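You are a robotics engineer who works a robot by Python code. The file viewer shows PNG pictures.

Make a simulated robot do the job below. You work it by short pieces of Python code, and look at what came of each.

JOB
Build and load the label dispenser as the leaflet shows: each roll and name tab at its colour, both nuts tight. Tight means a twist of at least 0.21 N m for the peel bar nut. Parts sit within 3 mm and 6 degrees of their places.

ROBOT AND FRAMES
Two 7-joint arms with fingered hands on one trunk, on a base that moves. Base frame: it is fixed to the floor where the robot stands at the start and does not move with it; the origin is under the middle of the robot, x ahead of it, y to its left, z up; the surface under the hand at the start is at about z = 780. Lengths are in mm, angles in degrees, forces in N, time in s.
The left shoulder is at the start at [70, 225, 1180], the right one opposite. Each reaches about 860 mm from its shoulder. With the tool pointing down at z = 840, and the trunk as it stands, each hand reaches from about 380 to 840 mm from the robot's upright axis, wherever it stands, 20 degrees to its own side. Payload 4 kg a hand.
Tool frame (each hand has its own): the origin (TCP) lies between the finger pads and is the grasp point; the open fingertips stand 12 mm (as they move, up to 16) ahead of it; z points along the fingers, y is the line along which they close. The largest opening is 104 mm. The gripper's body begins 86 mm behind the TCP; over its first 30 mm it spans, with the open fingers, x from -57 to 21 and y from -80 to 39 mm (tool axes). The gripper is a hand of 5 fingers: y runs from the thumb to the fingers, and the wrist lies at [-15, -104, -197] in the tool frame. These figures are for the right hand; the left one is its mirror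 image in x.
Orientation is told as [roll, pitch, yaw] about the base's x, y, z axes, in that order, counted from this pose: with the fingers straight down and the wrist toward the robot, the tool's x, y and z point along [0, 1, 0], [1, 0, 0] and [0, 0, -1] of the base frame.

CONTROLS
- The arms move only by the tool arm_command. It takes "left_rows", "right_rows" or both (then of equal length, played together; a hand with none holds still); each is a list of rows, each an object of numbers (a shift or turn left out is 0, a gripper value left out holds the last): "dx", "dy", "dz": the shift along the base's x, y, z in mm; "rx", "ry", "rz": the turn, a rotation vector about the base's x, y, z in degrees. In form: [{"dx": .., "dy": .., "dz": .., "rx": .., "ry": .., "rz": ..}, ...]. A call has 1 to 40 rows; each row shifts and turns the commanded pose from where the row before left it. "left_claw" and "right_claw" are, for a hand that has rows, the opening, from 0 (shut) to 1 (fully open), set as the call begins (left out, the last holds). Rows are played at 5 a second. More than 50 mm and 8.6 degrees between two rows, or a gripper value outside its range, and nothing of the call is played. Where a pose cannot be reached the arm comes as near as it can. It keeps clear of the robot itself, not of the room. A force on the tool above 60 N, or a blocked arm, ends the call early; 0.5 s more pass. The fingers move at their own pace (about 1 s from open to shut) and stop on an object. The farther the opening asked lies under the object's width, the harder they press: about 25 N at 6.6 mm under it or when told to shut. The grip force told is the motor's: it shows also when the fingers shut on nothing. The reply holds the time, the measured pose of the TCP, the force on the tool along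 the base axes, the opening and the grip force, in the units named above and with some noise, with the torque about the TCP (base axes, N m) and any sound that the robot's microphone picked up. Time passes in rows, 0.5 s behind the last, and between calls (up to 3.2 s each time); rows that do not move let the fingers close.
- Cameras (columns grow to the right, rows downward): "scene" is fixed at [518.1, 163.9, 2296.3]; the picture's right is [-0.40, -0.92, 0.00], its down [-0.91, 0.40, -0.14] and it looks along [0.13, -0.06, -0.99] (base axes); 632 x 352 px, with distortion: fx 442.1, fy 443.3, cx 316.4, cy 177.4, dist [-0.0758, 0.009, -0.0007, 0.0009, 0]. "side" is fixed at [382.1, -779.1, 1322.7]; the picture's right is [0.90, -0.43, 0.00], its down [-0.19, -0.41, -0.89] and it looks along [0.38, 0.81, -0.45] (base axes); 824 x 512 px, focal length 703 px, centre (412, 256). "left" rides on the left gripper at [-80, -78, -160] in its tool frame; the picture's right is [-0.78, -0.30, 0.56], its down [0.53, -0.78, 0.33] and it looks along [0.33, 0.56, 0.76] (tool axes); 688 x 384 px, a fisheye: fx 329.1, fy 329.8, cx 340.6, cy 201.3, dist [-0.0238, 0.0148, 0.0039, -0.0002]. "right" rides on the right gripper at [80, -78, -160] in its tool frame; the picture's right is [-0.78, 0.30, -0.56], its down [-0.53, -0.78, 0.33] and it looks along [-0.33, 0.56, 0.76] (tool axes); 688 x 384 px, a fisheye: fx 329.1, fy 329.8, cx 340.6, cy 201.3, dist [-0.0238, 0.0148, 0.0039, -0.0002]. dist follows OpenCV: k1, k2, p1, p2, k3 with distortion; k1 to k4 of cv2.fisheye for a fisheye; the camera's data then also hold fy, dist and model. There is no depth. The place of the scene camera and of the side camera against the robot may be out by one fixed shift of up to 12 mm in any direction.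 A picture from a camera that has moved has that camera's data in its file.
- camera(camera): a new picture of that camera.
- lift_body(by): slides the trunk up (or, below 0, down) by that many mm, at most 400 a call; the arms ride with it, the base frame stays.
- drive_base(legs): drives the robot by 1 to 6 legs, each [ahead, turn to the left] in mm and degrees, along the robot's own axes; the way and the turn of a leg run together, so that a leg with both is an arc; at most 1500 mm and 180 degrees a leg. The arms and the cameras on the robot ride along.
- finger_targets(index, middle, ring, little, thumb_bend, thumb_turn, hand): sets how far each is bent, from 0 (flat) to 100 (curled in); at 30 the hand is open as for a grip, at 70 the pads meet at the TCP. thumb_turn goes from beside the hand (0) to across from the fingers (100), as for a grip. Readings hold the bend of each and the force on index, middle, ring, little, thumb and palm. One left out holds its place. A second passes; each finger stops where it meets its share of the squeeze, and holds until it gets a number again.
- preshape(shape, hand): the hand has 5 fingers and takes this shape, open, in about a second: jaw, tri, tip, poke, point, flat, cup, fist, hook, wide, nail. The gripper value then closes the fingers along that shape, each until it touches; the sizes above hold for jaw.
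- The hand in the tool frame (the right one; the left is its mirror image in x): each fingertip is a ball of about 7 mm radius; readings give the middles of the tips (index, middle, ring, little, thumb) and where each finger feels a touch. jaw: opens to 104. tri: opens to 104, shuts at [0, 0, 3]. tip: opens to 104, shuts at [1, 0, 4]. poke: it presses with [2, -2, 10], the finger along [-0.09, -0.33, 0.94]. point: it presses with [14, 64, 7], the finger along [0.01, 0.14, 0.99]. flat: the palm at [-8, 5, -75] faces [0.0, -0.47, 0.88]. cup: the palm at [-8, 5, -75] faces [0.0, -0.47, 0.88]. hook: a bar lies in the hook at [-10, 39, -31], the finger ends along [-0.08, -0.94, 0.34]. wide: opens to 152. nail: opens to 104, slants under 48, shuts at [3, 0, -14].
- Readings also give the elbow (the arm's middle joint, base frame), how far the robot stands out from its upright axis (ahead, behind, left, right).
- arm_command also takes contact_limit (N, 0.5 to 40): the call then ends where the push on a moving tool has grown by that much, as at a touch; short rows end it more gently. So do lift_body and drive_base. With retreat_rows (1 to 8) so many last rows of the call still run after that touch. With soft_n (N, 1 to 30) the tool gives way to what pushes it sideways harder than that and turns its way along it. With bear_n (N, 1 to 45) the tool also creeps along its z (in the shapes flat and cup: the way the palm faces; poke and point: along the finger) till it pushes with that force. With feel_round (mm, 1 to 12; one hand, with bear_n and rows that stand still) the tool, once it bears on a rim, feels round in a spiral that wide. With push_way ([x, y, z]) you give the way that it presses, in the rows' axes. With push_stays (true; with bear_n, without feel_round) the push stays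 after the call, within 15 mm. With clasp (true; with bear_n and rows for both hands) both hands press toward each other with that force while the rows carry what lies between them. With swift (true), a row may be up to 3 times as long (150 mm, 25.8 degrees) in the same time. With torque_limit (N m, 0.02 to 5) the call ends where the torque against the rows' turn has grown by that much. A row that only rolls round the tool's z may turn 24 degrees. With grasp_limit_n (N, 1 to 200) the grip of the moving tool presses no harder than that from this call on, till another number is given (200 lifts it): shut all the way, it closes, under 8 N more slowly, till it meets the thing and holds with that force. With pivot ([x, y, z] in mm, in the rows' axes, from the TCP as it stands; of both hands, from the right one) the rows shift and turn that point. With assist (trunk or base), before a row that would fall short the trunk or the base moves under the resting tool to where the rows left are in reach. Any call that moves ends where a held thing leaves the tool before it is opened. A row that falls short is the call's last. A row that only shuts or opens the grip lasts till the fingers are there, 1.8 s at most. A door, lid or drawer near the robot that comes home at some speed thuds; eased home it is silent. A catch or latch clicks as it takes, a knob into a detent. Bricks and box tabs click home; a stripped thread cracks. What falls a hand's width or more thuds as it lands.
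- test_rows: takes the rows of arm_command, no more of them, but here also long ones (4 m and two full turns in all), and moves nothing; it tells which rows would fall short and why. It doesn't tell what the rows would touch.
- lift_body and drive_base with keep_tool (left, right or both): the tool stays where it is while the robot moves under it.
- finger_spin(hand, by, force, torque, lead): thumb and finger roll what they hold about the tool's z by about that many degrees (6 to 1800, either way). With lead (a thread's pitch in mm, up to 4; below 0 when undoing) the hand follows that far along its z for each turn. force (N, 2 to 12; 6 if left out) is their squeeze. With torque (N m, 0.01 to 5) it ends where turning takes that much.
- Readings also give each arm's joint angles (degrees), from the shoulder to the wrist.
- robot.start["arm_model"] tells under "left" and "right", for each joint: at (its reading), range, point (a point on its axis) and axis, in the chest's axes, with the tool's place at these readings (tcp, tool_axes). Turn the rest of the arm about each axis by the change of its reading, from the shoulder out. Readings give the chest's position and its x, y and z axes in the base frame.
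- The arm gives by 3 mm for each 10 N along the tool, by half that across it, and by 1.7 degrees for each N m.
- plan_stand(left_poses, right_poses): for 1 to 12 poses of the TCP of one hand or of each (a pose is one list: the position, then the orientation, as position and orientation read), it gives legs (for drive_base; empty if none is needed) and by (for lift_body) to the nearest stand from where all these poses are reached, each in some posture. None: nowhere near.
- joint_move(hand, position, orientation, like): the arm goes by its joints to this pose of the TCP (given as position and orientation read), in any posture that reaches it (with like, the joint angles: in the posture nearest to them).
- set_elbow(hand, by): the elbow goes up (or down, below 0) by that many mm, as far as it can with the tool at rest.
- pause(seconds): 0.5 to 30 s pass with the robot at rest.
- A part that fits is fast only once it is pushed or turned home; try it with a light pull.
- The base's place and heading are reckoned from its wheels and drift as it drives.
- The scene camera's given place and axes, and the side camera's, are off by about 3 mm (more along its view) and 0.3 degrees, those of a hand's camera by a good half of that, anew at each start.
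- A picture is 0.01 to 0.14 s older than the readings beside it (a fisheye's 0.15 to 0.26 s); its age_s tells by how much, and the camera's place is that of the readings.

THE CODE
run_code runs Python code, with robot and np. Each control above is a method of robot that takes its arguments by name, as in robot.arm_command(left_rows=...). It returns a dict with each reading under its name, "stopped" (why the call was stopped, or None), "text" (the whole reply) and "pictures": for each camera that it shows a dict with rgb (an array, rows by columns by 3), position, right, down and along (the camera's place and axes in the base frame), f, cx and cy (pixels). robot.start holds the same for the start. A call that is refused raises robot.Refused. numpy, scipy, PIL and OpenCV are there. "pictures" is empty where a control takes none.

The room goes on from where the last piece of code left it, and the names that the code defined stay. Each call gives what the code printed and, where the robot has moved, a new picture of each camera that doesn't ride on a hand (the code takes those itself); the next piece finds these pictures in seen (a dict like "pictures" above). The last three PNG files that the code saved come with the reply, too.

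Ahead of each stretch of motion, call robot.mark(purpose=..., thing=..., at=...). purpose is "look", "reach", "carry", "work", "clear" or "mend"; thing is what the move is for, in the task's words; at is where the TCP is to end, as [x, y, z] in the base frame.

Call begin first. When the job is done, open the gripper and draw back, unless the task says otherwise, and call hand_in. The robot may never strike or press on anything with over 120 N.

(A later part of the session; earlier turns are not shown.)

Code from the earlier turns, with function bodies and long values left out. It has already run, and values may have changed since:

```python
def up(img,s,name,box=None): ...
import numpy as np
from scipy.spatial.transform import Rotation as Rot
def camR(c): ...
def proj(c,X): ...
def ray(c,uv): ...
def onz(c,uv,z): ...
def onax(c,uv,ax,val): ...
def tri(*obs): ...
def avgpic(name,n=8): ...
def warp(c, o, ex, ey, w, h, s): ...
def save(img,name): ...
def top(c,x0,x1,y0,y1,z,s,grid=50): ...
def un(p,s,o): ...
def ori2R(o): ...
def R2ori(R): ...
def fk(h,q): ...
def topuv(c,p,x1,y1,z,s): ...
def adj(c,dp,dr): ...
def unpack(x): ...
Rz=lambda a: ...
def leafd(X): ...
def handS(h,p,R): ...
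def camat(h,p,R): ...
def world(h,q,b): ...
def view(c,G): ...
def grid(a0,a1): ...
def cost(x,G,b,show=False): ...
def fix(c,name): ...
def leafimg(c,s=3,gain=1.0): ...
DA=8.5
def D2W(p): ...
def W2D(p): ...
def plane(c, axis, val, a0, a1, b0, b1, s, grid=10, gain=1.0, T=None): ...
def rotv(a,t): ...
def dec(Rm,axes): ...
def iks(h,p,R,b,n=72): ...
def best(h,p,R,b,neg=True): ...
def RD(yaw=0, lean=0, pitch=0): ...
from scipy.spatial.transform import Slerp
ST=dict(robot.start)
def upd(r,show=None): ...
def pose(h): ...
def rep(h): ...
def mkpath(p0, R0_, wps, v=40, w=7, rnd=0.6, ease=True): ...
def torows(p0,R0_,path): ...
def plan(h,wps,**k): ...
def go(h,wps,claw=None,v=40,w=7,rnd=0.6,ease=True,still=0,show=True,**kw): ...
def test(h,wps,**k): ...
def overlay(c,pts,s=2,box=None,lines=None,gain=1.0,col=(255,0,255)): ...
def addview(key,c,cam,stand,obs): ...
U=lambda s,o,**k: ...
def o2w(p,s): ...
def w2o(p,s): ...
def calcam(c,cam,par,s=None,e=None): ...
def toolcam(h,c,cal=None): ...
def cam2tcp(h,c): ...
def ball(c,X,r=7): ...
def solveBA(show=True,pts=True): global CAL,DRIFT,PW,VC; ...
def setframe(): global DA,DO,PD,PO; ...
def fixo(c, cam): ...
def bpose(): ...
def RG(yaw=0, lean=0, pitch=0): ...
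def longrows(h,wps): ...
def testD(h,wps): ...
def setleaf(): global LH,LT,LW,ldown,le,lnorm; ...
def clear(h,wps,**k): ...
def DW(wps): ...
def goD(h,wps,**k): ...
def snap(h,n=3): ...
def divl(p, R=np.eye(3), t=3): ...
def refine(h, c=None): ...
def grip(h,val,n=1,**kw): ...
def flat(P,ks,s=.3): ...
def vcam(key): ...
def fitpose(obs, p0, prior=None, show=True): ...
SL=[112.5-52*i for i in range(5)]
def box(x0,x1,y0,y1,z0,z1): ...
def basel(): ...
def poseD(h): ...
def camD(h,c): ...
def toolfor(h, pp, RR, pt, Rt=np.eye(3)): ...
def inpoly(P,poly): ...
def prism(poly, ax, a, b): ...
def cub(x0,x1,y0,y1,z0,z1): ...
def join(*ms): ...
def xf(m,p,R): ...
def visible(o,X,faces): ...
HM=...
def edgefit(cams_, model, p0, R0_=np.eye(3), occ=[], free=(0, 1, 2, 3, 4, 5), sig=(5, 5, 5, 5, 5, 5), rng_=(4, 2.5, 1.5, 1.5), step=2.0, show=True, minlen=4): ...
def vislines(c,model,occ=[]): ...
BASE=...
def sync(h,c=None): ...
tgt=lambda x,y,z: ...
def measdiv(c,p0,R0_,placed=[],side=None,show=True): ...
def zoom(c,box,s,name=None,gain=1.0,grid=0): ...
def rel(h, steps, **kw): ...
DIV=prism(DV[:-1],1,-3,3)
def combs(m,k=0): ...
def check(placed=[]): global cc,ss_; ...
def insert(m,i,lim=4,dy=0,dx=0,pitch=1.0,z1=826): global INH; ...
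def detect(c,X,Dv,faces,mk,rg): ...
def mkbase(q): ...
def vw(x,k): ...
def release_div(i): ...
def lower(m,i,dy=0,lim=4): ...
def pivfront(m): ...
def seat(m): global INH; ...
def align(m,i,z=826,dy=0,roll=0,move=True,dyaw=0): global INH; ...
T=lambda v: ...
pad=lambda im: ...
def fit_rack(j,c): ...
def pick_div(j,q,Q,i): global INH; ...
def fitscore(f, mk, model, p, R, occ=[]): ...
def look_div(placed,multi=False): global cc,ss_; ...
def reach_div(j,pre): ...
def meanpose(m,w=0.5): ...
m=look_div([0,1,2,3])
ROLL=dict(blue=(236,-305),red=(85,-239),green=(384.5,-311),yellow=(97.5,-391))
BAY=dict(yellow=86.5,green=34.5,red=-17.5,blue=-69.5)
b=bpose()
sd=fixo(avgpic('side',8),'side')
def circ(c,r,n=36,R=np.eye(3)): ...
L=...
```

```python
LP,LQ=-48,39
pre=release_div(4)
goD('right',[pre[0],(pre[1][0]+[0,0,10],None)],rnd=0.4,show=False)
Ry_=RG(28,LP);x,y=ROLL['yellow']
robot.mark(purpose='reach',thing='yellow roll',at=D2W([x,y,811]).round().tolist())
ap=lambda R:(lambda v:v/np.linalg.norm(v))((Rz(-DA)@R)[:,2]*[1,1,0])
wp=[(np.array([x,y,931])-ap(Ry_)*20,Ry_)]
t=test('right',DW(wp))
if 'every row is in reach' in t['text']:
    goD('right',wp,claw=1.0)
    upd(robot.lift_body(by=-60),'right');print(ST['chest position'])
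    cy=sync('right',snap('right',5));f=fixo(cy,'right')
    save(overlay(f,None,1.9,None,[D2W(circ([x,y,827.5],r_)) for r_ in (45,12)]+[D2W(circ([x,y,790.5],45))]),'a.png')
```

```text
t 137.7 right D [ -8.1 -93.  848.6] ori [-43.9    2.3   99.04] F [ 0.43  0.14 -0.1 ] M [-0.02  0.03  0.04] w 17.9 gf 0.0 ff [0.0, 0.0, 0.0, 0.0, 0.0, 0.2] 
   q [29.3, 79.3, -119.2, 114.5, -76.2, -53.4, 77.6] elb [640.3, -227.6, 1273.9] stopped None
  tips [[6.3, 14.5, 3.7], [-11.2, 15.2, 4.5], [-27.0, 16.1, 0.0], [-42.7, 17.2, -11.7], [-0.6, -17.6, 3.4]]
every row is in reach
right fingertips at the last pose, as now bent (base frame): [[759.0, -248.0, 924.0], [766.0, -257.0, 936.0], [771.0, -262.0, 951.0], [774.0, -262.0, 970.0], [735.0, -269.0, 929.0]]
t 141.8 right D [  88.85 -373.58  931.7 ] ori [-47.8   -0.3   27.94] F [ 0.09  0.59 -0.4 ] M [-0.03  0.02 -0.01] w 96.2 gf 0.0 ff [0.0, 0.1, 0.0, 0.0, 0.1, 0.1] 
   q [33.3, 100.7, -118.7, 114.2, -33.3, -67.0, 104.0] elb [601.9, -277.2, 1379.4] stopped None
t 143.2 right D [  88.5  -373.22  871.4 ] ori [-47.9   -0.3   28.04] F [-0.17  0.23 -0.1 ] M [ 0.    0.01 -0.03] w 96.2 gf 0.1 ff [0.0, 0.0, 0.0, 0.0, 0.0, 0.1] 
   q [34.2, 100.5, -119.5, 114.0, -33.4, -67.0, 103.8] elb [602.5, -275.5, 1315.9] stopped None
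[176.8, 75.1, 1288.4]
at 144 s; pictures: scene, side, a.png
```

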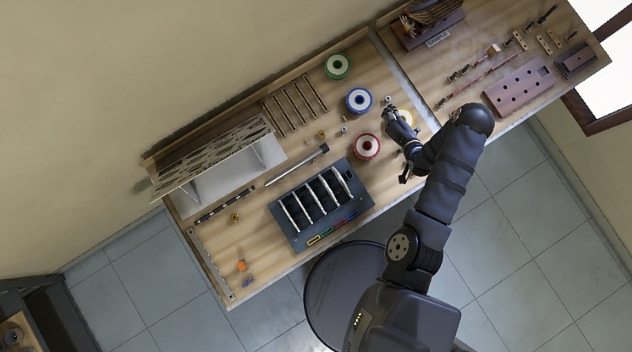

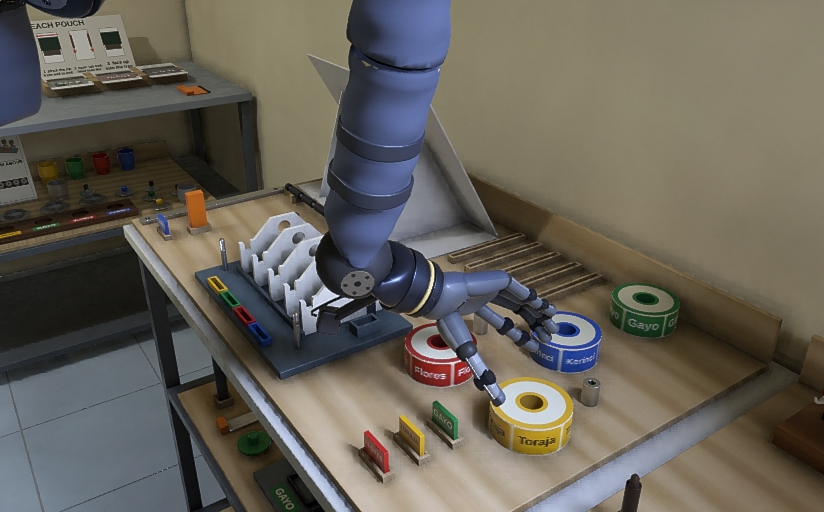

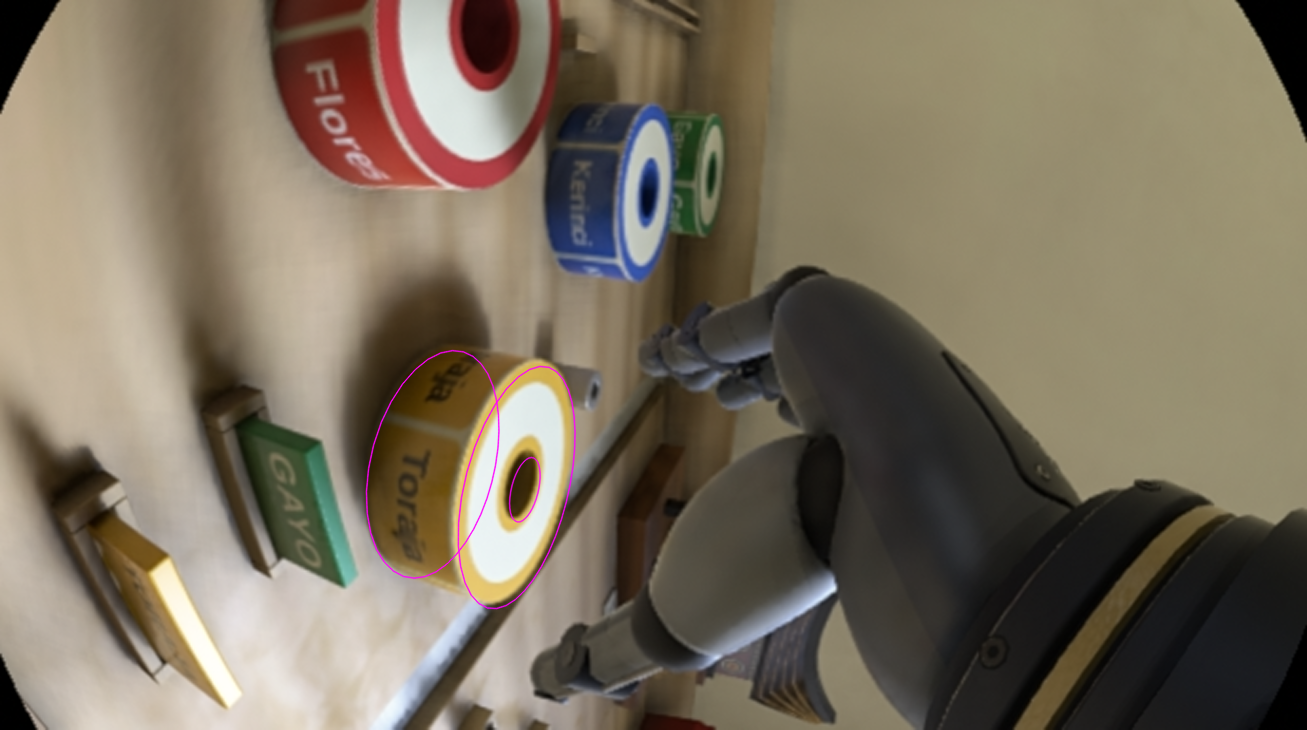

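```python
print(ST['right_fingertips'],ST['right_bend'],ST['left_fingertips'],ST['left_bend'])
def ring(r,z,n=36):
    P=circ([0,0,z],r,n);return [],[(P[i],P[i+1]) for i in range(n)]
def cyl(r,z0,z1,n=36):
    F,E=prism(circ([0,0,0],r,n)[:-1,:2],2,z0,z1);return F,E[:2*n]
RW=37.0
def rollmodel(R_=45.0,rw=37.0,rc=17.3,rh=12.2,w=RW):
    return join(cyl(R_,-w/2,w/2),ring(rw,w/2),ring(rc,w/2,20),ring(rh,w/2,16),ring(rw,-w/2),ring(rc,-w/2,20),ring(rh,-w/2,16))
RM=rollmodel()
HM['open']=np.array([(688,262),(570,258),(520,200),(470,150),(425,135),(400,150),(333,175),(333,200),(380,220),(415,228),(370,245),(345,285),(335,315),(275,335),(275,372),(340,375),(400,384),(688,384)],float)
f=fixo(cy,'right');sdy=fixo(avgpic('side',6),'side')
out={}
for k in ['yellow','red','blue','green']:
    x,y=ROLL[k];out[k]=edgefit([(f,HM['open'],1)],RM,[x,y,809],free=(0,1,2),sig=(3,3,1.5,1,1,1))[0]
    edgefit([(sdy,None,1)],RM,[x,y,809],free=(0,1),sig=(3,3,1.5,1,1,1))
save(overlay(f,None,3.2,(170,0,400,330),sum([vislines(f,xf(RM,out[k],np.eye(3))) for k in out],[])),'a.png')
```

```text
[[5.9, 54.0, 3.6], [-11.3, 59.1, 4.3], [-26.8, 59.1, 0.1], [-43.5, 55.3, -18.2], [0.8, -60.0, 0.2]] [32.0, 30.0, 30.0, 33.0, 35.0, 97.0] [[-6.5, 57.9, 3.5], [10.8, 59.2, 4.8], [27.9, 60.2, -0.2], [43.2, 57.3, -18.6], [-0.5, -59.4, 2.6]] [30.0, 30.0, 30.0, 30.0, 30.0, 97.0]
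fit [  96.67 -388.13  808.11] rot [0. 0. 0.] d [-0.83  2.87 -0.89  0.    0.    0.  ] n [333] mad 0.16
fit [  96.98 -391.4   809.  ] rot [0. 0. 0.] d [-0.52 -0.4   0.    0.    0.    0.  ] n [332] mad 0.30
fit [  86.19 -238.38  807.01] rot [0. 0. 0.] d [ 1.19  0.62 -1.99  0.    0.    0.  ] n [189] mad 0.41
fit [  83.67 -239.54  809.  ] rot [0. 0. 0.] d [-1.33 -0.54  0.    0.    0.    0.  ] n [308] mad 0.31
fit [ 236.44 -304.84  807.64] rot [0. 0. 0.] d [ 0.44  0.16 -1.36  0.    0.    0.  ] n [285] mad 0.41
fit [ 234.84 -307.41  809.  ] rot [0. 0. 0.] d [-1.16 -2.41  0.    0.    0.    0.  ] n [298] mad 0.29
fit [ 385.38 -309.8   807.88] rot [0. 0. 0.] d [ 0.88  1.2  -1.12  0.    0.    0.  ] n [280] mad 0.29
fit [ 384.28 -312.84  809.  ] rot [0. 0. 0.] d [-0.22 -1.84  0.    0.    0.    0.  ] n [309] mad 0.23
at 146 s; pictures: a.png
```

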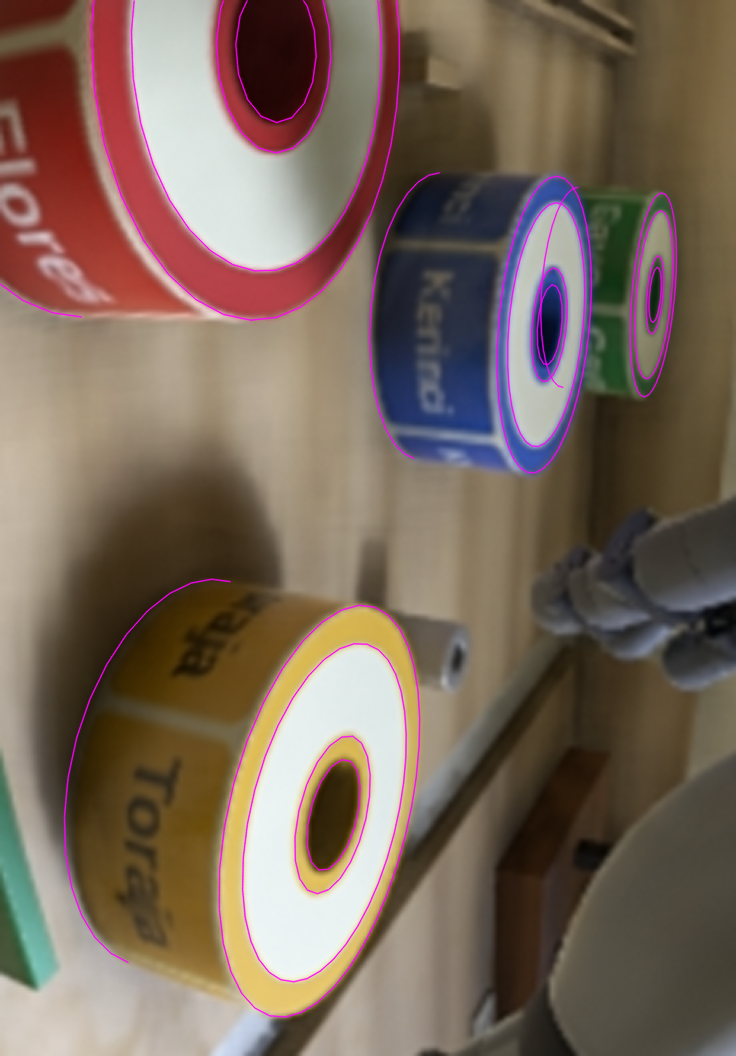

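```python
def ft(h,**k):
    r=upd(robot.finger_targets(hand=h,**k),h);print('  tips',ST[h+'_fingertips'],'bend',ST[h+'_bend'],'touch',ST[h+'_touch']);return r
ft('right',index=25,middle=25,ring=21,little=21,thumb_bend=27)
T_=np.array(ST['right_fingertips']);qy=out['yellow']
sync('right',cy)
g=qy-ap(Ry_)*4.5+[0,0,1.2]
goD('right',[(g+[0,0,32],Ry_,20),(g,Ry_,14)],rnd=0.5,contact_limit=None) if False else goD('right',[(g+[0,0,32],Ry_,20),(g,Ry_,14)],rnd=0.5,still=1)
cg=sync('right',snap('right'));f=fixo(cg,'right');q2=edgefit([(f,HM['open'],1)],RM,qy,free=(0,1,2),sig=(3,3,1.5,1,1,1))[0]
p,R=poseD('right');print('roll in tool',(q2-p)@R,'rel',q2-p)
save(overlay(f,None,2.6,(150,80,550,384),vislines(f,xf(RM,q2,np.eye(3)))),'a.png')
```

```text
t 149.1 right D [  88.4 -373.2  870.9] ori [-47.9   -0.2   28.04] F [-0.4  -0.65  0.1 ] M [ 0.03 -0.02  0.01] w 109.4 gf 0.0 ff [0.0, 0.0, 0.1, 0.0, 0.0, 0.0] 
   q [34.2, 100.4, -119.6, 113.9, -33.4, -67.0, 103.8] elb [601.2, -277.4, 1317.4] stopped None
  tips [[6.6, 61.5, 1.0], [-12.2, 68.8, 3.8], [-28.8, 71.9, -4.5], [-45.9, 62.6, -23.2], [-0.2, -61.9, 1.1]] bend [27.0, 25.0, 21.0, 21.0, 24.0, 97.0] touch [[5.5, 3.2, 2.5], [-10.5, 0.9, 2.8], [-26.5, 0.5, -1.4], None, [-1.7, -3.9, 3.3]]
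t 150.5 right D [  94.99 -383.54  811.1 ] ori [-48.2    0.2   28.04] F [0.46 0.33 0.7 ] M [ 0.01 -0.01  0.  ] w 109.5 gf 0.1 ff [0.0, 0.0, 0.0, 0.0, 0.1, 0.0] 
   q [31.6, 88.6, -122.2, 101.7, -31.5, -68.7, 110.8] elb [630.0, -251.2, 1261.5] stopped None
fit [  96.14 -386.68  807.39] rot [0. 0. 0.] d [-0.52  1.46 -0.72  0.    0.    0.  ] n [130] mad 0.36
roll in tool [-0.35 -0.45  3.83] rel [ 1.05 -2.93 -2.3 ]
at 151 s; pictures: scene, side, a.png
```

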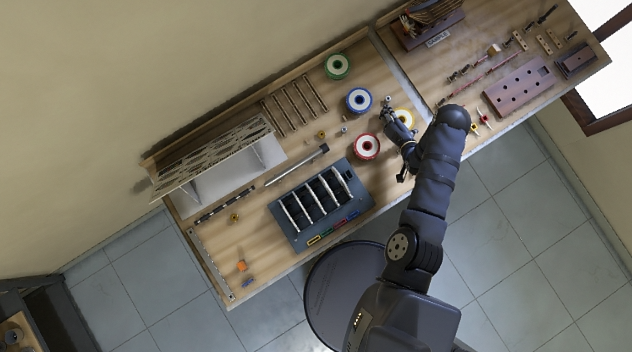

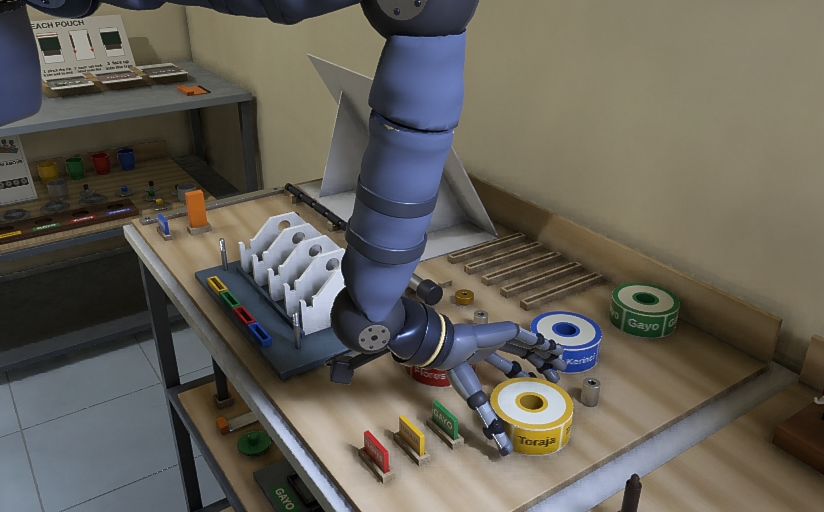

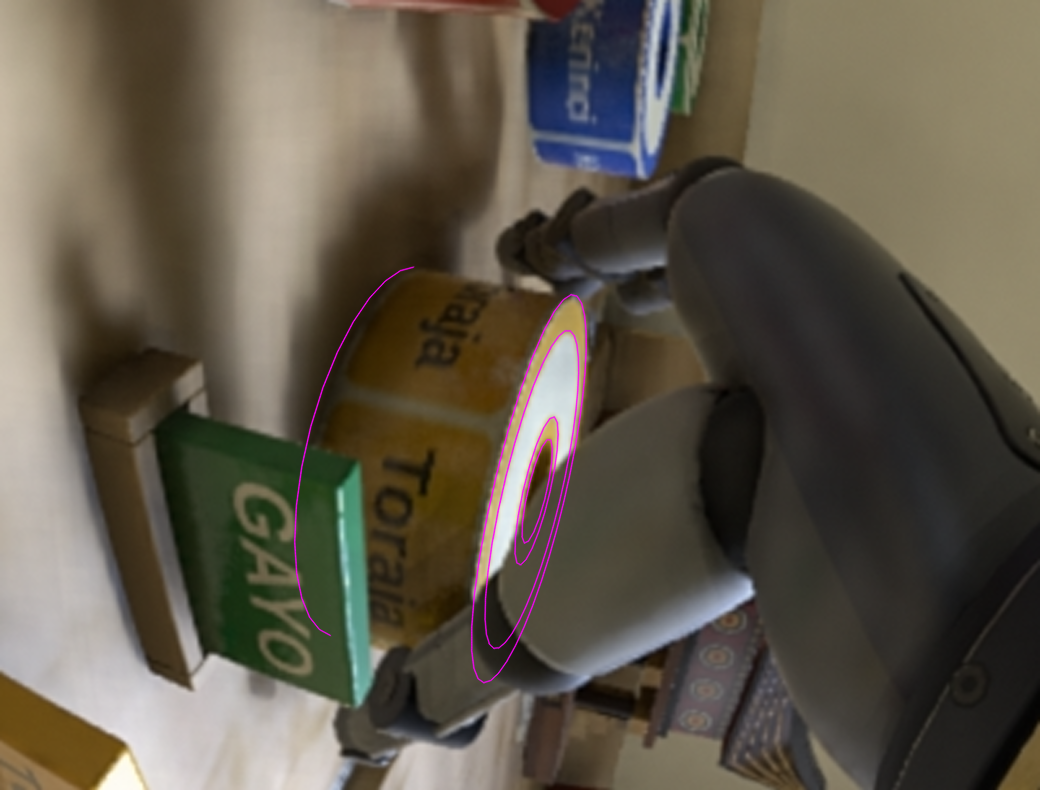

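```python
TABV=[cy,cg]
ft('right',index=70,middle=70,thumb_bend=70)
cg2=sync('right',snap('right'));f=fixo(cg2,'right');q2,Q2=edgefit([(f,HM['open'],1)],RM,q2,free=(0,1,2,3,4),sig=(2,2,1,1,1,1))
p,R=poseD('right');INR=(R.T@(q2-p),R.T@Q2);print('roll in tool',INR[0])
Rq=RG(0,40.5)
def rollpath(p,Rpick,yb,zh=934):
    RqD=Rz(-DA)@Rq;tp=np.array([38,yb,zh])-RqD@INR[0]
    sl=Slerp([0,1],Rot.from_matrix([Rpick,Rq]));mid=p*0.55+tp*0.45;mid[2]=945
    return [(p+[0,0,22],Rpick,14),(p+[0,0,55]+(mid-p)*[.1,.1,0],sl(0.06).as_matrix()),(mid,sl(0.55).as_matrix()),(tp+[0,-12,14],Rq),(tp,Rq,12)],tp
wp,tp=rollpath(p,Ry_,BAY['yellow'])
t=robot.test_rows(right_rows=plan('right',DW(wp),w=7.5,rnd=0.5));print(t['text'][:600],len(plan('right',DW(wp),w=7.5,rnd=0.5)))
```

```text
t 151.7 right D [  94.84 -381.9   812.1 ] ori [-48.1   -0.1   28.14] F [-0.77  0.93  3.1 ] M [ 0.15 -0.12  0.07] w 82.2 gf 21.6 ff [14.1, 9.3, 0.0, 0.0, 19.5, 0.0] 
   q [31.6, 88.7, -122.2, 101.9, -31.9, -68.9, 111.2] elb [629.4, -252.3, 1263.7] stopped None
  tips [[13.3, 48.9, 5.9], [-13.2, 50.7, 6.9], [-28.8, 71.9, -4.5], [-46.0, 63.8, -23.7], [0.8, -47.2, 5.4]] bend [36.0, 35.0, 21.0, 21.0, 33.0, 97.0] touch [[14.5, 47.8, 4.5], [-12.6, 47.1, 5.1], None, None, [0.7, -40.9, 0.0]]
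fit [  91.52 -384.57  809.64] rot [-1.16 -1.27  0.  ] d [-4.62  2.11  2.25 -1.16 -1.27  0.  ] n [107] mad 0.59
roll in tool [ 0.68 -2.68  1.94]
every row is in reach
right fingertips at the last pose, as now bent (base frame): [[679.0, 207.0, 937.0], [684.0, 188.0, 919.0], [708.0, 173.0, 918.0], [704.0, 146.0, 921.0], [586.0, 182.0, 931.0]] 18
at 152 s; pictures: scene, side
```

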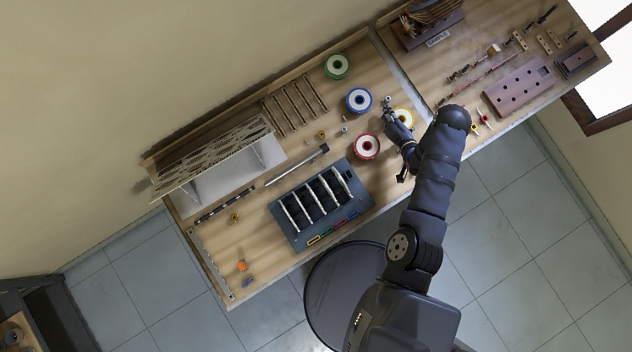

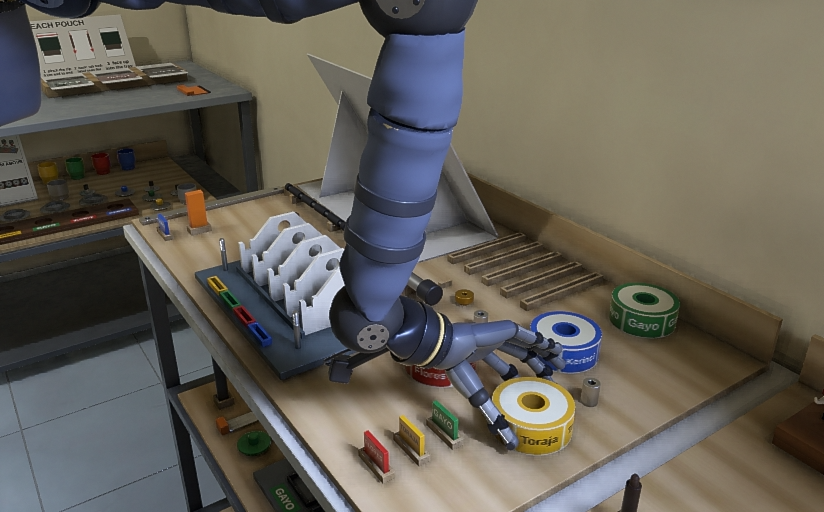

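```python
INR=(np.array([0,2.5,4.0]),R.T)
wp,tp=rollpath(p,Ry_,BAY['yellow'])
robot.mark(purpose='carry',thing='yellow roll',at=D2W(tp-[0,0,68]).round().tolist())
goD('right',wp,w=7.5,rnd=0.5,still=2);print(ST['right_fingertips'],ST['right_touch'])
DIVS=join(*[xf(DIV,np.array([-35.4,y+0.3,802.0]),np.eye(3)) for y in SL])
def look_roll(extra=[],show=True):
    global cc,ss_
    cc=sync('right',snap('right'));ss_=avgpic('side',4);p,R=poseD('right');f=fixo(cc,'right');g=fixo(ss_,'side')
    q,Q=p+R@INR[0],R@INR[1]
    q,Q=edgefit([(f,HM['open'],1),(g,None,1)],RM,q,Q,occ=DIVS[0]+extra,free=(0,1,2,3,5),rng_=(8,6,4,2.5,1.5,1.5))
    oc=xf(RM,q,Q)[0]+extra
    pb,Rb=edgefit([(f,HM['open'],1)],join(DIVS,BASE),[0,0,0],occ=oc,free=(0,1,2),rng_=(5,3,2,1.5))
    print('roll rel',q-pb,'axis',Q[:,2])
    mod=join(xf(RM,q,Q),xf(DIVS,pb,Rb))
    save(overlay(f,None,2.8,(120,30,560,384),vislines(f,mod,extra)),'a.png');save(overlay(g,None,4,(190,130,450,370),vislines(g,mod,extra)),'b.png')
    return q,Q,pb
mr=look_roll()
```

```text
t 155.9 right D [ 36.91  83.47 937.6 ] ori [40.4   0.1   0.34] F [0.21 0.07 4.3 ] M [-0.11  0.02 -0.01] w 81.6 gf 18.1 ff [8.9, 8.7, 0.0, 0.1, 19.0, 0.0] 
   q [52.0, 80.6, -106.8, 137.9, -20.6, -56.7, 156.4] elb [659.3, -209.1, 1236.6] stopped None
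[[14.0, 49.1, 6.0], [-14.5, 51.2, 6.7], [-28.8, 71.9, -4.5], [-46.0, 63.8, -23.7], [-0.2, -47.0, 5.1]] [[12.9, 44.5, 4.4], [-13.7, 48.1, 5.1], None, None, [-1.0, -41.4, -0.9]]
fit [ 36.84  83.93 927.77] rot [ 80.81  21.33 -22.19] d [ 0.33 -1.49 -6.06 -5.41  0.    0.7 ] n [131, 287] mad 0.24
fit [-2.41  0.16 -7.23] rot [0. 0. 0.] d [-2.41  0.16 -7.23  0.    0.    0.  ] n [38] mad 0.22
roll rel [ 39.25  83.77 935.01] axis [ 0.02 -0.99  0.12]
at 156 s; pictures: scene, side, a.png, b.png
```

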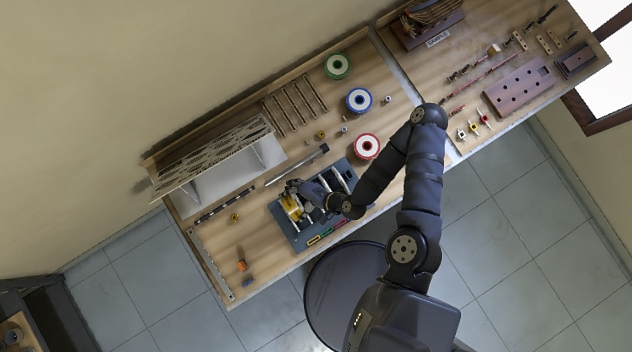

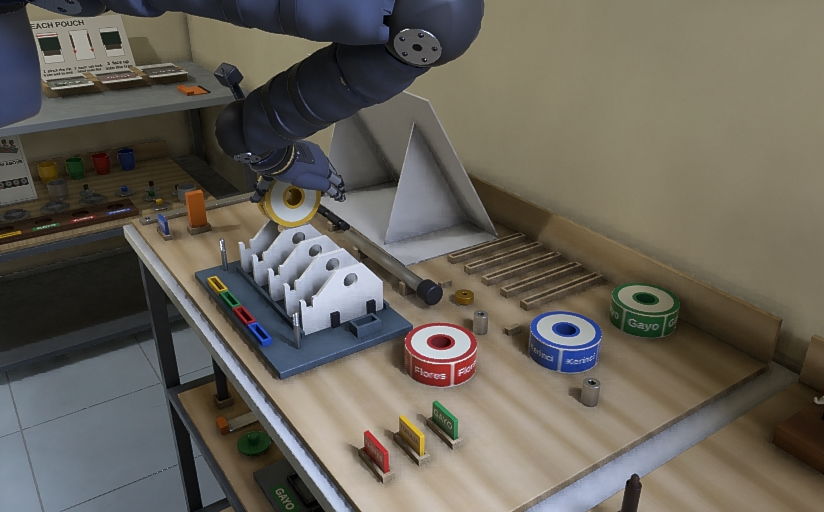

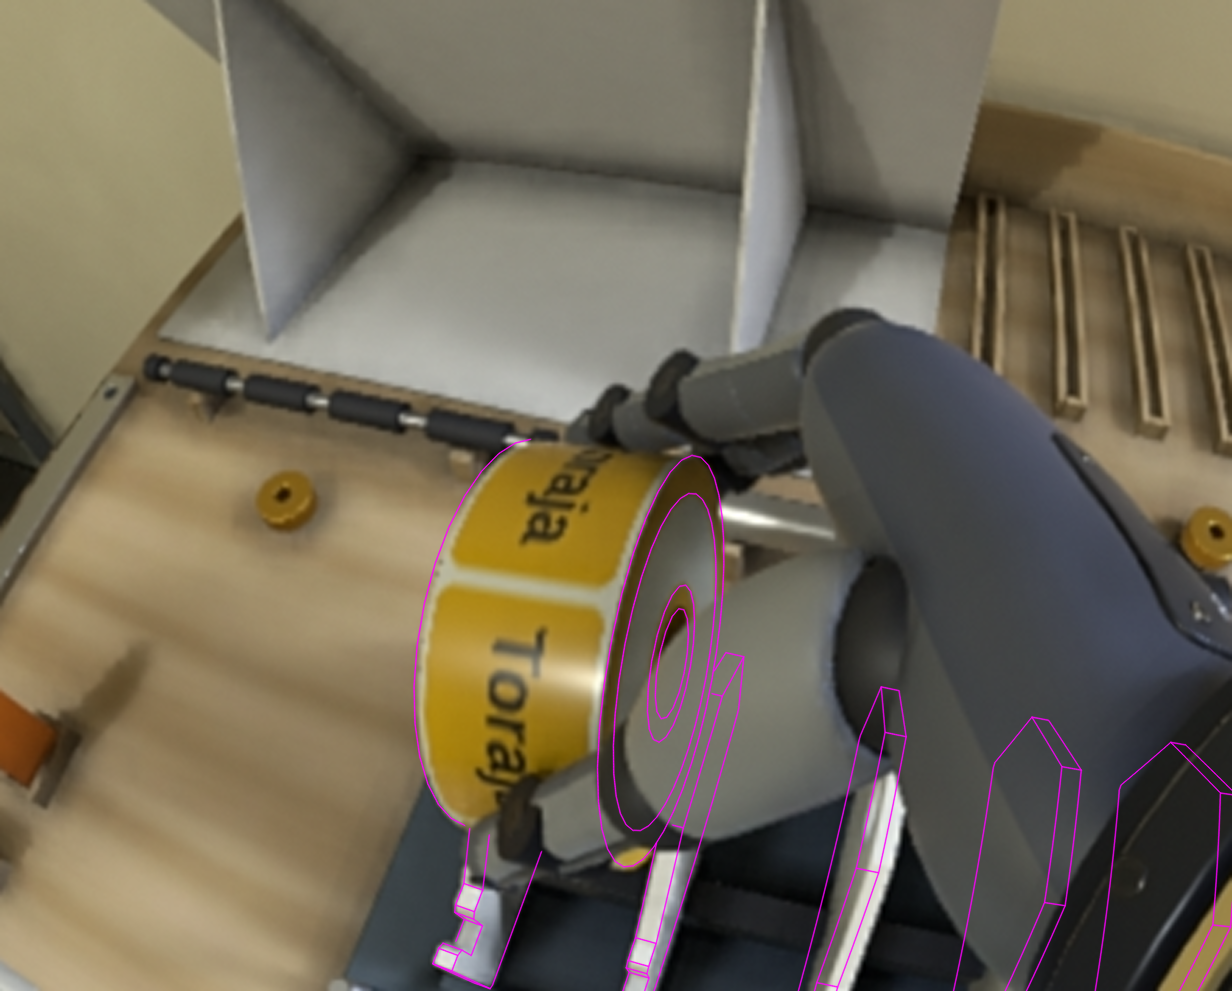

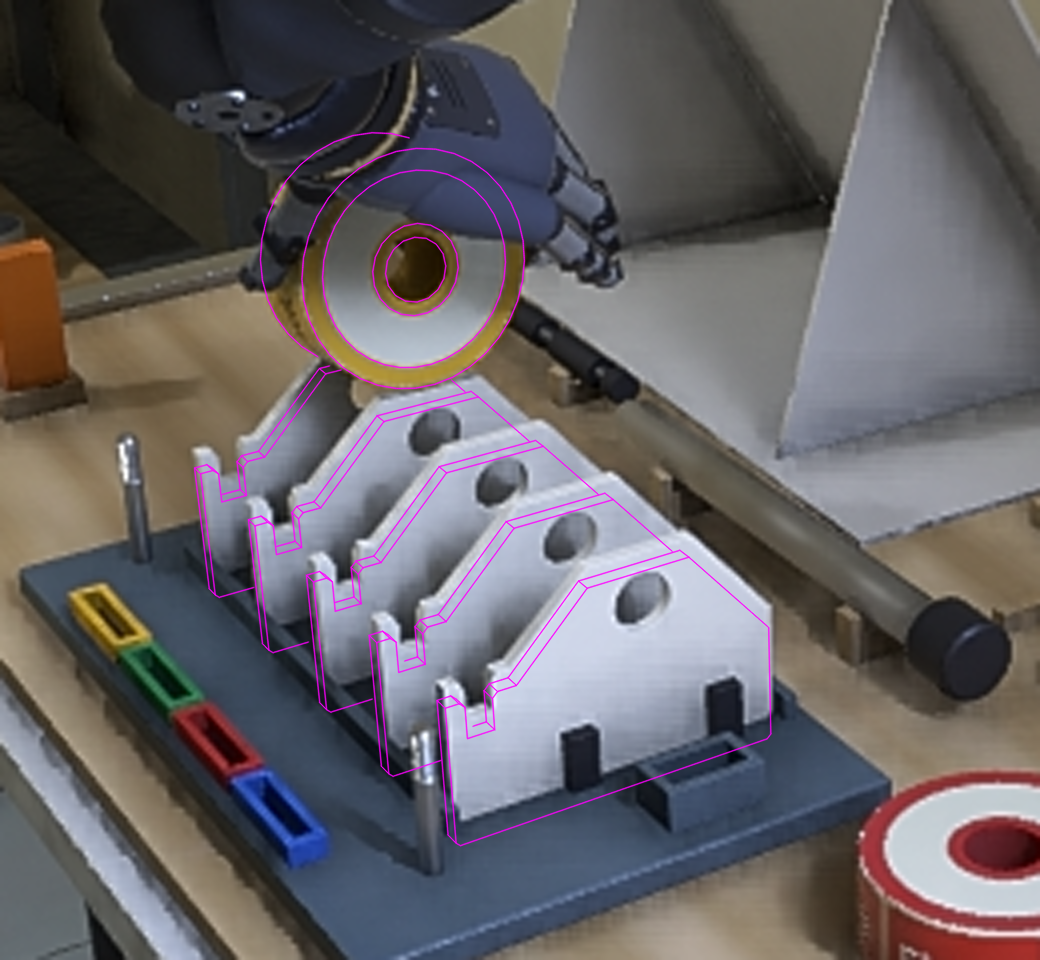

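```python
g=fixo(ss_,'side');p,R=poseD('right');o=W2D(g['position'])
for uv in [(310,195),(370,207),(410,222),(440,232),(490,240),(535,246),(560,265),(590,281)]:
    d=Rz(-DA)@ray(g,un(uv,4,(190,130)));ot=(o-p)@R;dt=d@R
    print(uv,[( (ot+dt*(xx-ot[0])/dt[0]).round(0).tolist()) for xx in (-57,-50)])
sc=fixo(avgpic('scene',8),'scene')
save(zoom(g,(240,130,370,230),9,gain=1.6),'a.png')
q,Q,_=mr;print((q-p)@R,Q[:,2]@R,p)
```

```text
(310, 195) [[-57.0, -87.0, -154.0], [-50.0, -81.0, -141.0]]
(370, 207) [[-57.0, -63.0, -138.0], [-50.0, -57.0, -125.0]]
(410, 222) [[-57.0, -45.0, -122.0], [-50.0, -39.0, -108.0]]
(440, 232) [[-57.0, -32.0, -110.0], [-50.0, -25.0, -96.0]]
(490, 240) [[-57.0, -9.0, -96.0], [-50.0, -2.0, -82.0]]
(535, 246) [[-57.0, 12.0, -84.0], [-50.0, 19.0, -69.0]]
(560, 265) [[-57.0, 27.0, -64.0], [-50.0, 35.0, -49.0]]
(590, 281) [[-57.0, 46.0, -45.0], [-50.0, 54.0, -30.0]]
[-5.06  2.83  7.65] [-0.68  0.01 -0.74] [ 34.03  82.81 936.88]
at 156 s; pictures: a.png
```

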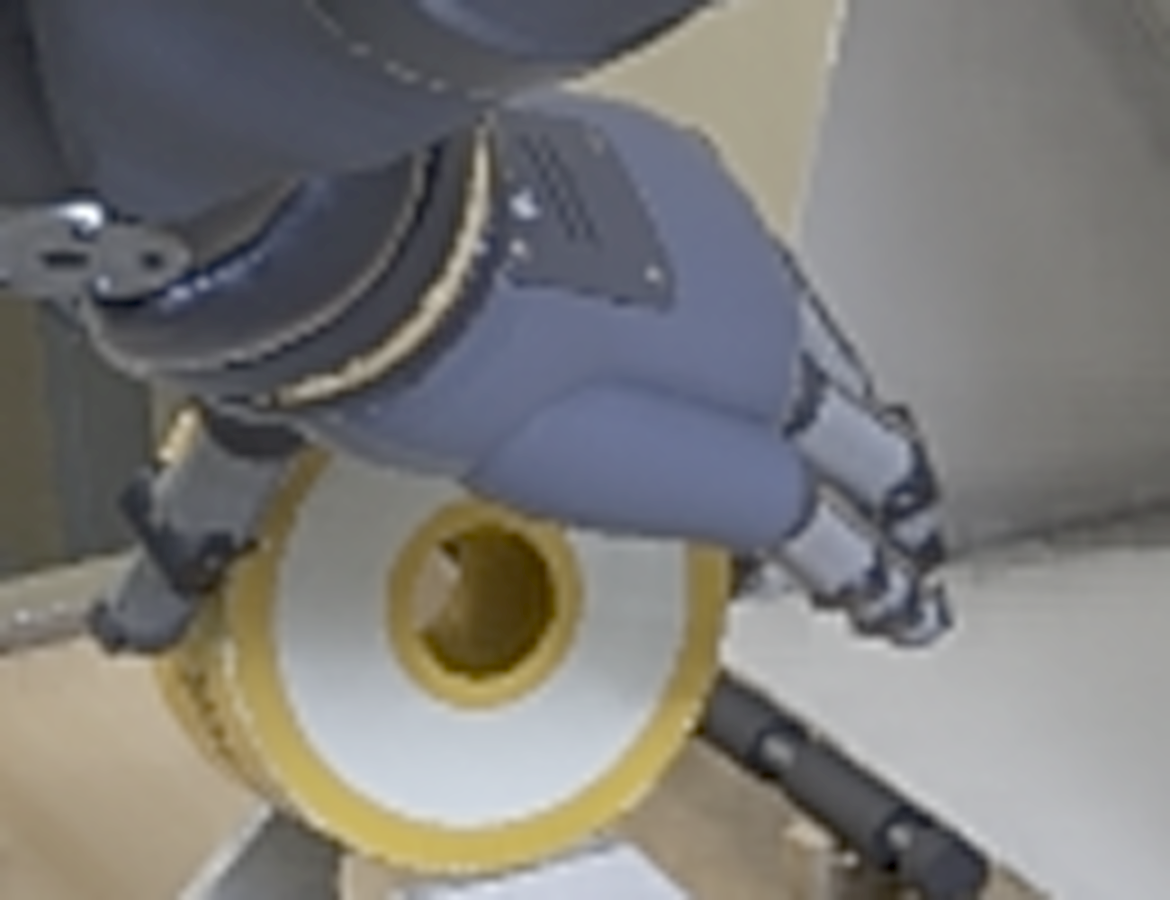

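```python
q,Q,_=mr;p,R=poseD('right');INR=(R.T@(q-p),R.T@Q)
robot.mark(purpose='carry',thing='yellow roll',at=D2W([35,86,874]).round().tolist())
rel('right',[(0.3,0.5,2.0,1.0,0,0),(0.5,1.8,0.5,1.0,0,-0.4),(0.4,1.2,-1,0.6,0,-0.4),(0,0,0),(0,0,0)],pivot=(Rz(DA)@(q-p)).tolist())
HM['roll']=np.array([(688,262),(570,258),(520,200),(470,150),(425,135),(400,150),(320,165),(320,190),(372,186),(385,205),(415,222),(370,238),(340,280),(335,295),(285,322),(285,350),(375,333),(440,305),(445,340),(480,384),(688,384)],float)
def look_roll(extra=[],show=True):
    global cc,ss_,INR
    cc=sync('right',snap('right'));ss_=avgpic('side',4);p,R=poseD('right');f=fixo(cc,'right');g=fixo(ss_,'side')
    q,Q=p+R@INR[0],R@INR[1]
    q,Q=edgefit([(f,HM['roll'],1),(g,None,1)],RM,q,Q,occ=DIVS[0]+extra,free=(0,1,2,3,5),rng_=(8,6,4,2.5,1.5,1.5))
    oc=xf(RM,q,Q)[0]+extra
    pb,Rb=edgefit([(f,HM['roll'],1),(g,None,1)],join(DIVS,BASE),[0,0,0],occ=oc,free=(0,1,2),sig=(2,2,1,1,1,1),rng_=(4,3,2,1.5))
    print('roll rel',q-pb,'axis',Q[:,2],'in tool',(q-p)@R,Q[:,2]@R);INR=(R.T@(q-p),R.T@Q)
    mod=join(xf(RM,q,Q),xf(DIVS,pb,Rb))
    a=overlay(f,None,3,(200,150,480,384),vislines(f,mod,extra));b=overlay(g,None,4,(220,170,400,345),vislines(g,mod,extra))
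    save(np.hstack([a[:700],b[:700]]),'a.png')
    return q,Q,pb
mr=look_roll()
```

```text
t 156.9 right D [ 37.82  86.06 938.5 ] ori [43.   -0.   -0.66] F [-0.11 -0.08  4.2 ] M [-0.12  0.02 -0.02] w 81.1 gf 18.1 ff [8.2, 8.7, 0.0, 0.1, 19.2, 0.0] 
   q [50.6, 80.2, -106.7, 137.1, -24.2, -56.7, 160.7] elb [660.2, -208.8, 1234.0] stopped None
fit [ 38.64  86.86 927.63] rot [ 80.97  20.68 -22.59] d [-0.34 -0.61 -1.14 -2.69  0.    0.41] n [160, 281] mad 0.26
fit [-1.72 -1.1   2.94] rot [0. 0. 0.] d [-1.72 -1.1   2.94  0.    0.    0.  ] n [337, 1727] mad 0.47
roll rel [ 40.36  87.97 924.69] axis [ 0.01 -0.99  0.12] in tool [-6.29  2.49  8.07] [-0.64  0.02 -0.77]
at 157 s; pictures: scene, side, a.png
```

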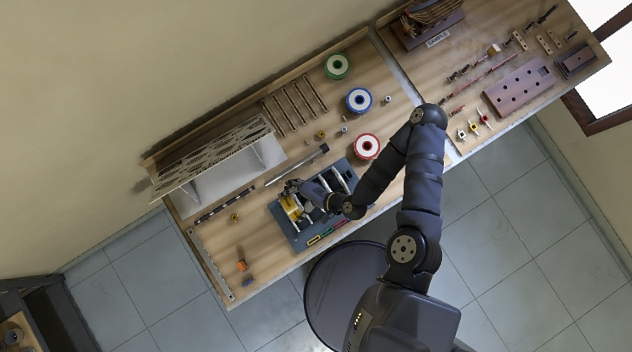

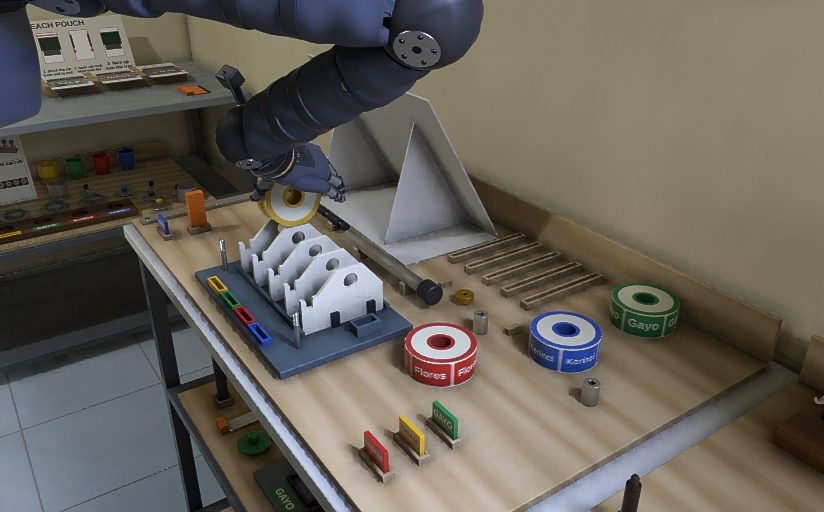

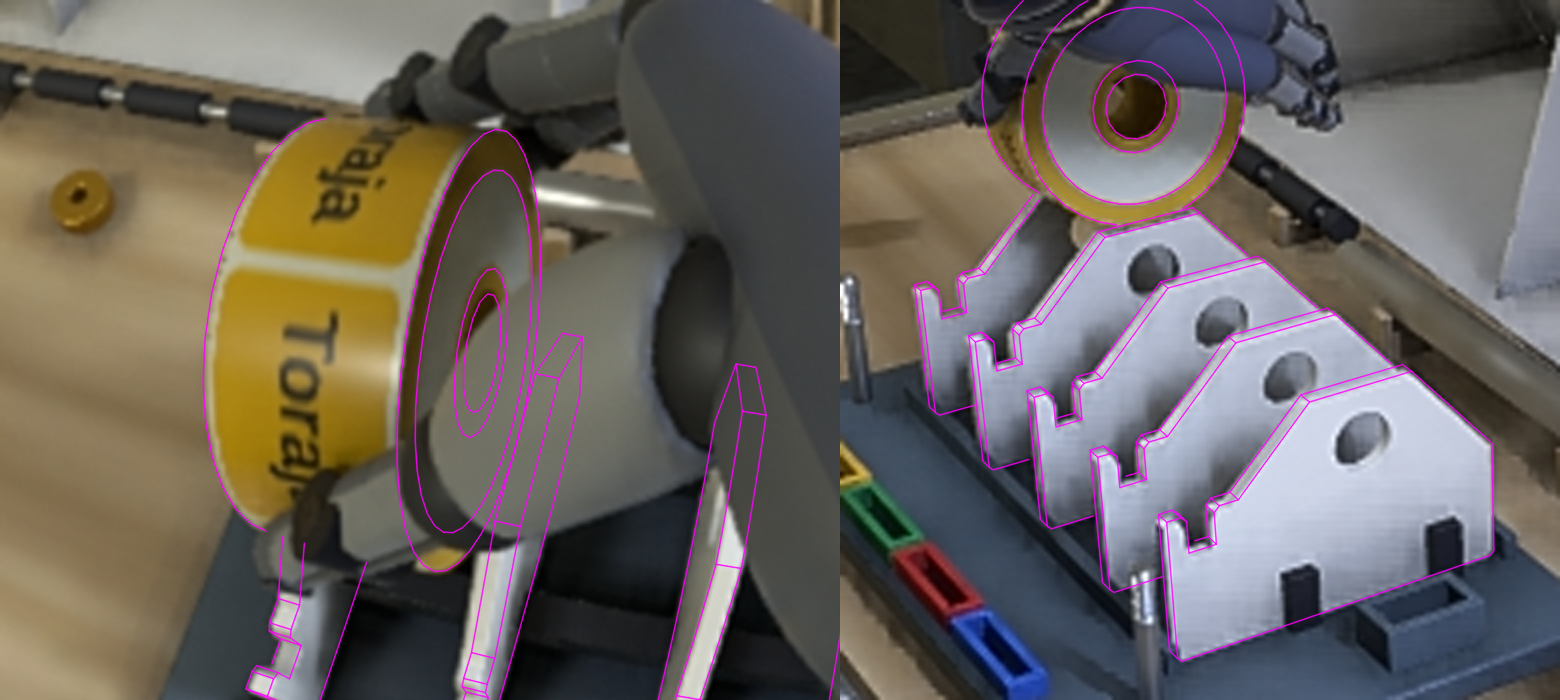

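```python
robot.mark(purpose='mend',thing='yellow roll',at=D2W([37,87,944]).round().tolist())
rel('right',[(0,0,3),(0,0.5,3),(0,0,0),(0,0,0),(0,0,0)]);print(ST['right_mean force'],ST['right_touch'])
mr=look_roll()
```

```text
t 158.0 right D [ 39.08  85.06 943.8 ] ori [43.    0.1  -0.66] F [ 0.11  0.08 -1.1 ] M [-0.01 -0.04  0.  ] w 81.1 gf 18.1 ff [8.0, 9.9, 0.1, 0.0, 18.0, 0.0] 
   q [51.0, 80.9, -106.3, 137.8, -23.4, -56.4, 160.0] elb [656.2, -212.3, 1236.9] stopped None
[0.21, 0.13, -1.83] [[12.9, 44.0, 4.5], [-13.7, 48.1, 5.9], None, None, [-1.3, -41.3, -1.3]]
fit [ 40.08  87.18 931.25] rot [ 83.3   21.26 -22.36] d [ 1.    0.55 -1.77  2.42  0.   -0.04] n [153, 281] mad 0.22
fit [-1.88 -0.89  2.79] rot [0. 0. 0.] d [-1.88 -0.89  2.79  0.    0.    0.  ] n [388, 1734] mad 0.47
roll rel [ 41.95  88.07 928.46] axis [ 0.01 -1.    0.08] in tool [-7.09  3.48  9.74] [-0.67  0.02 -0.74]
at 158 s; pictures: scene, side, a.png
```

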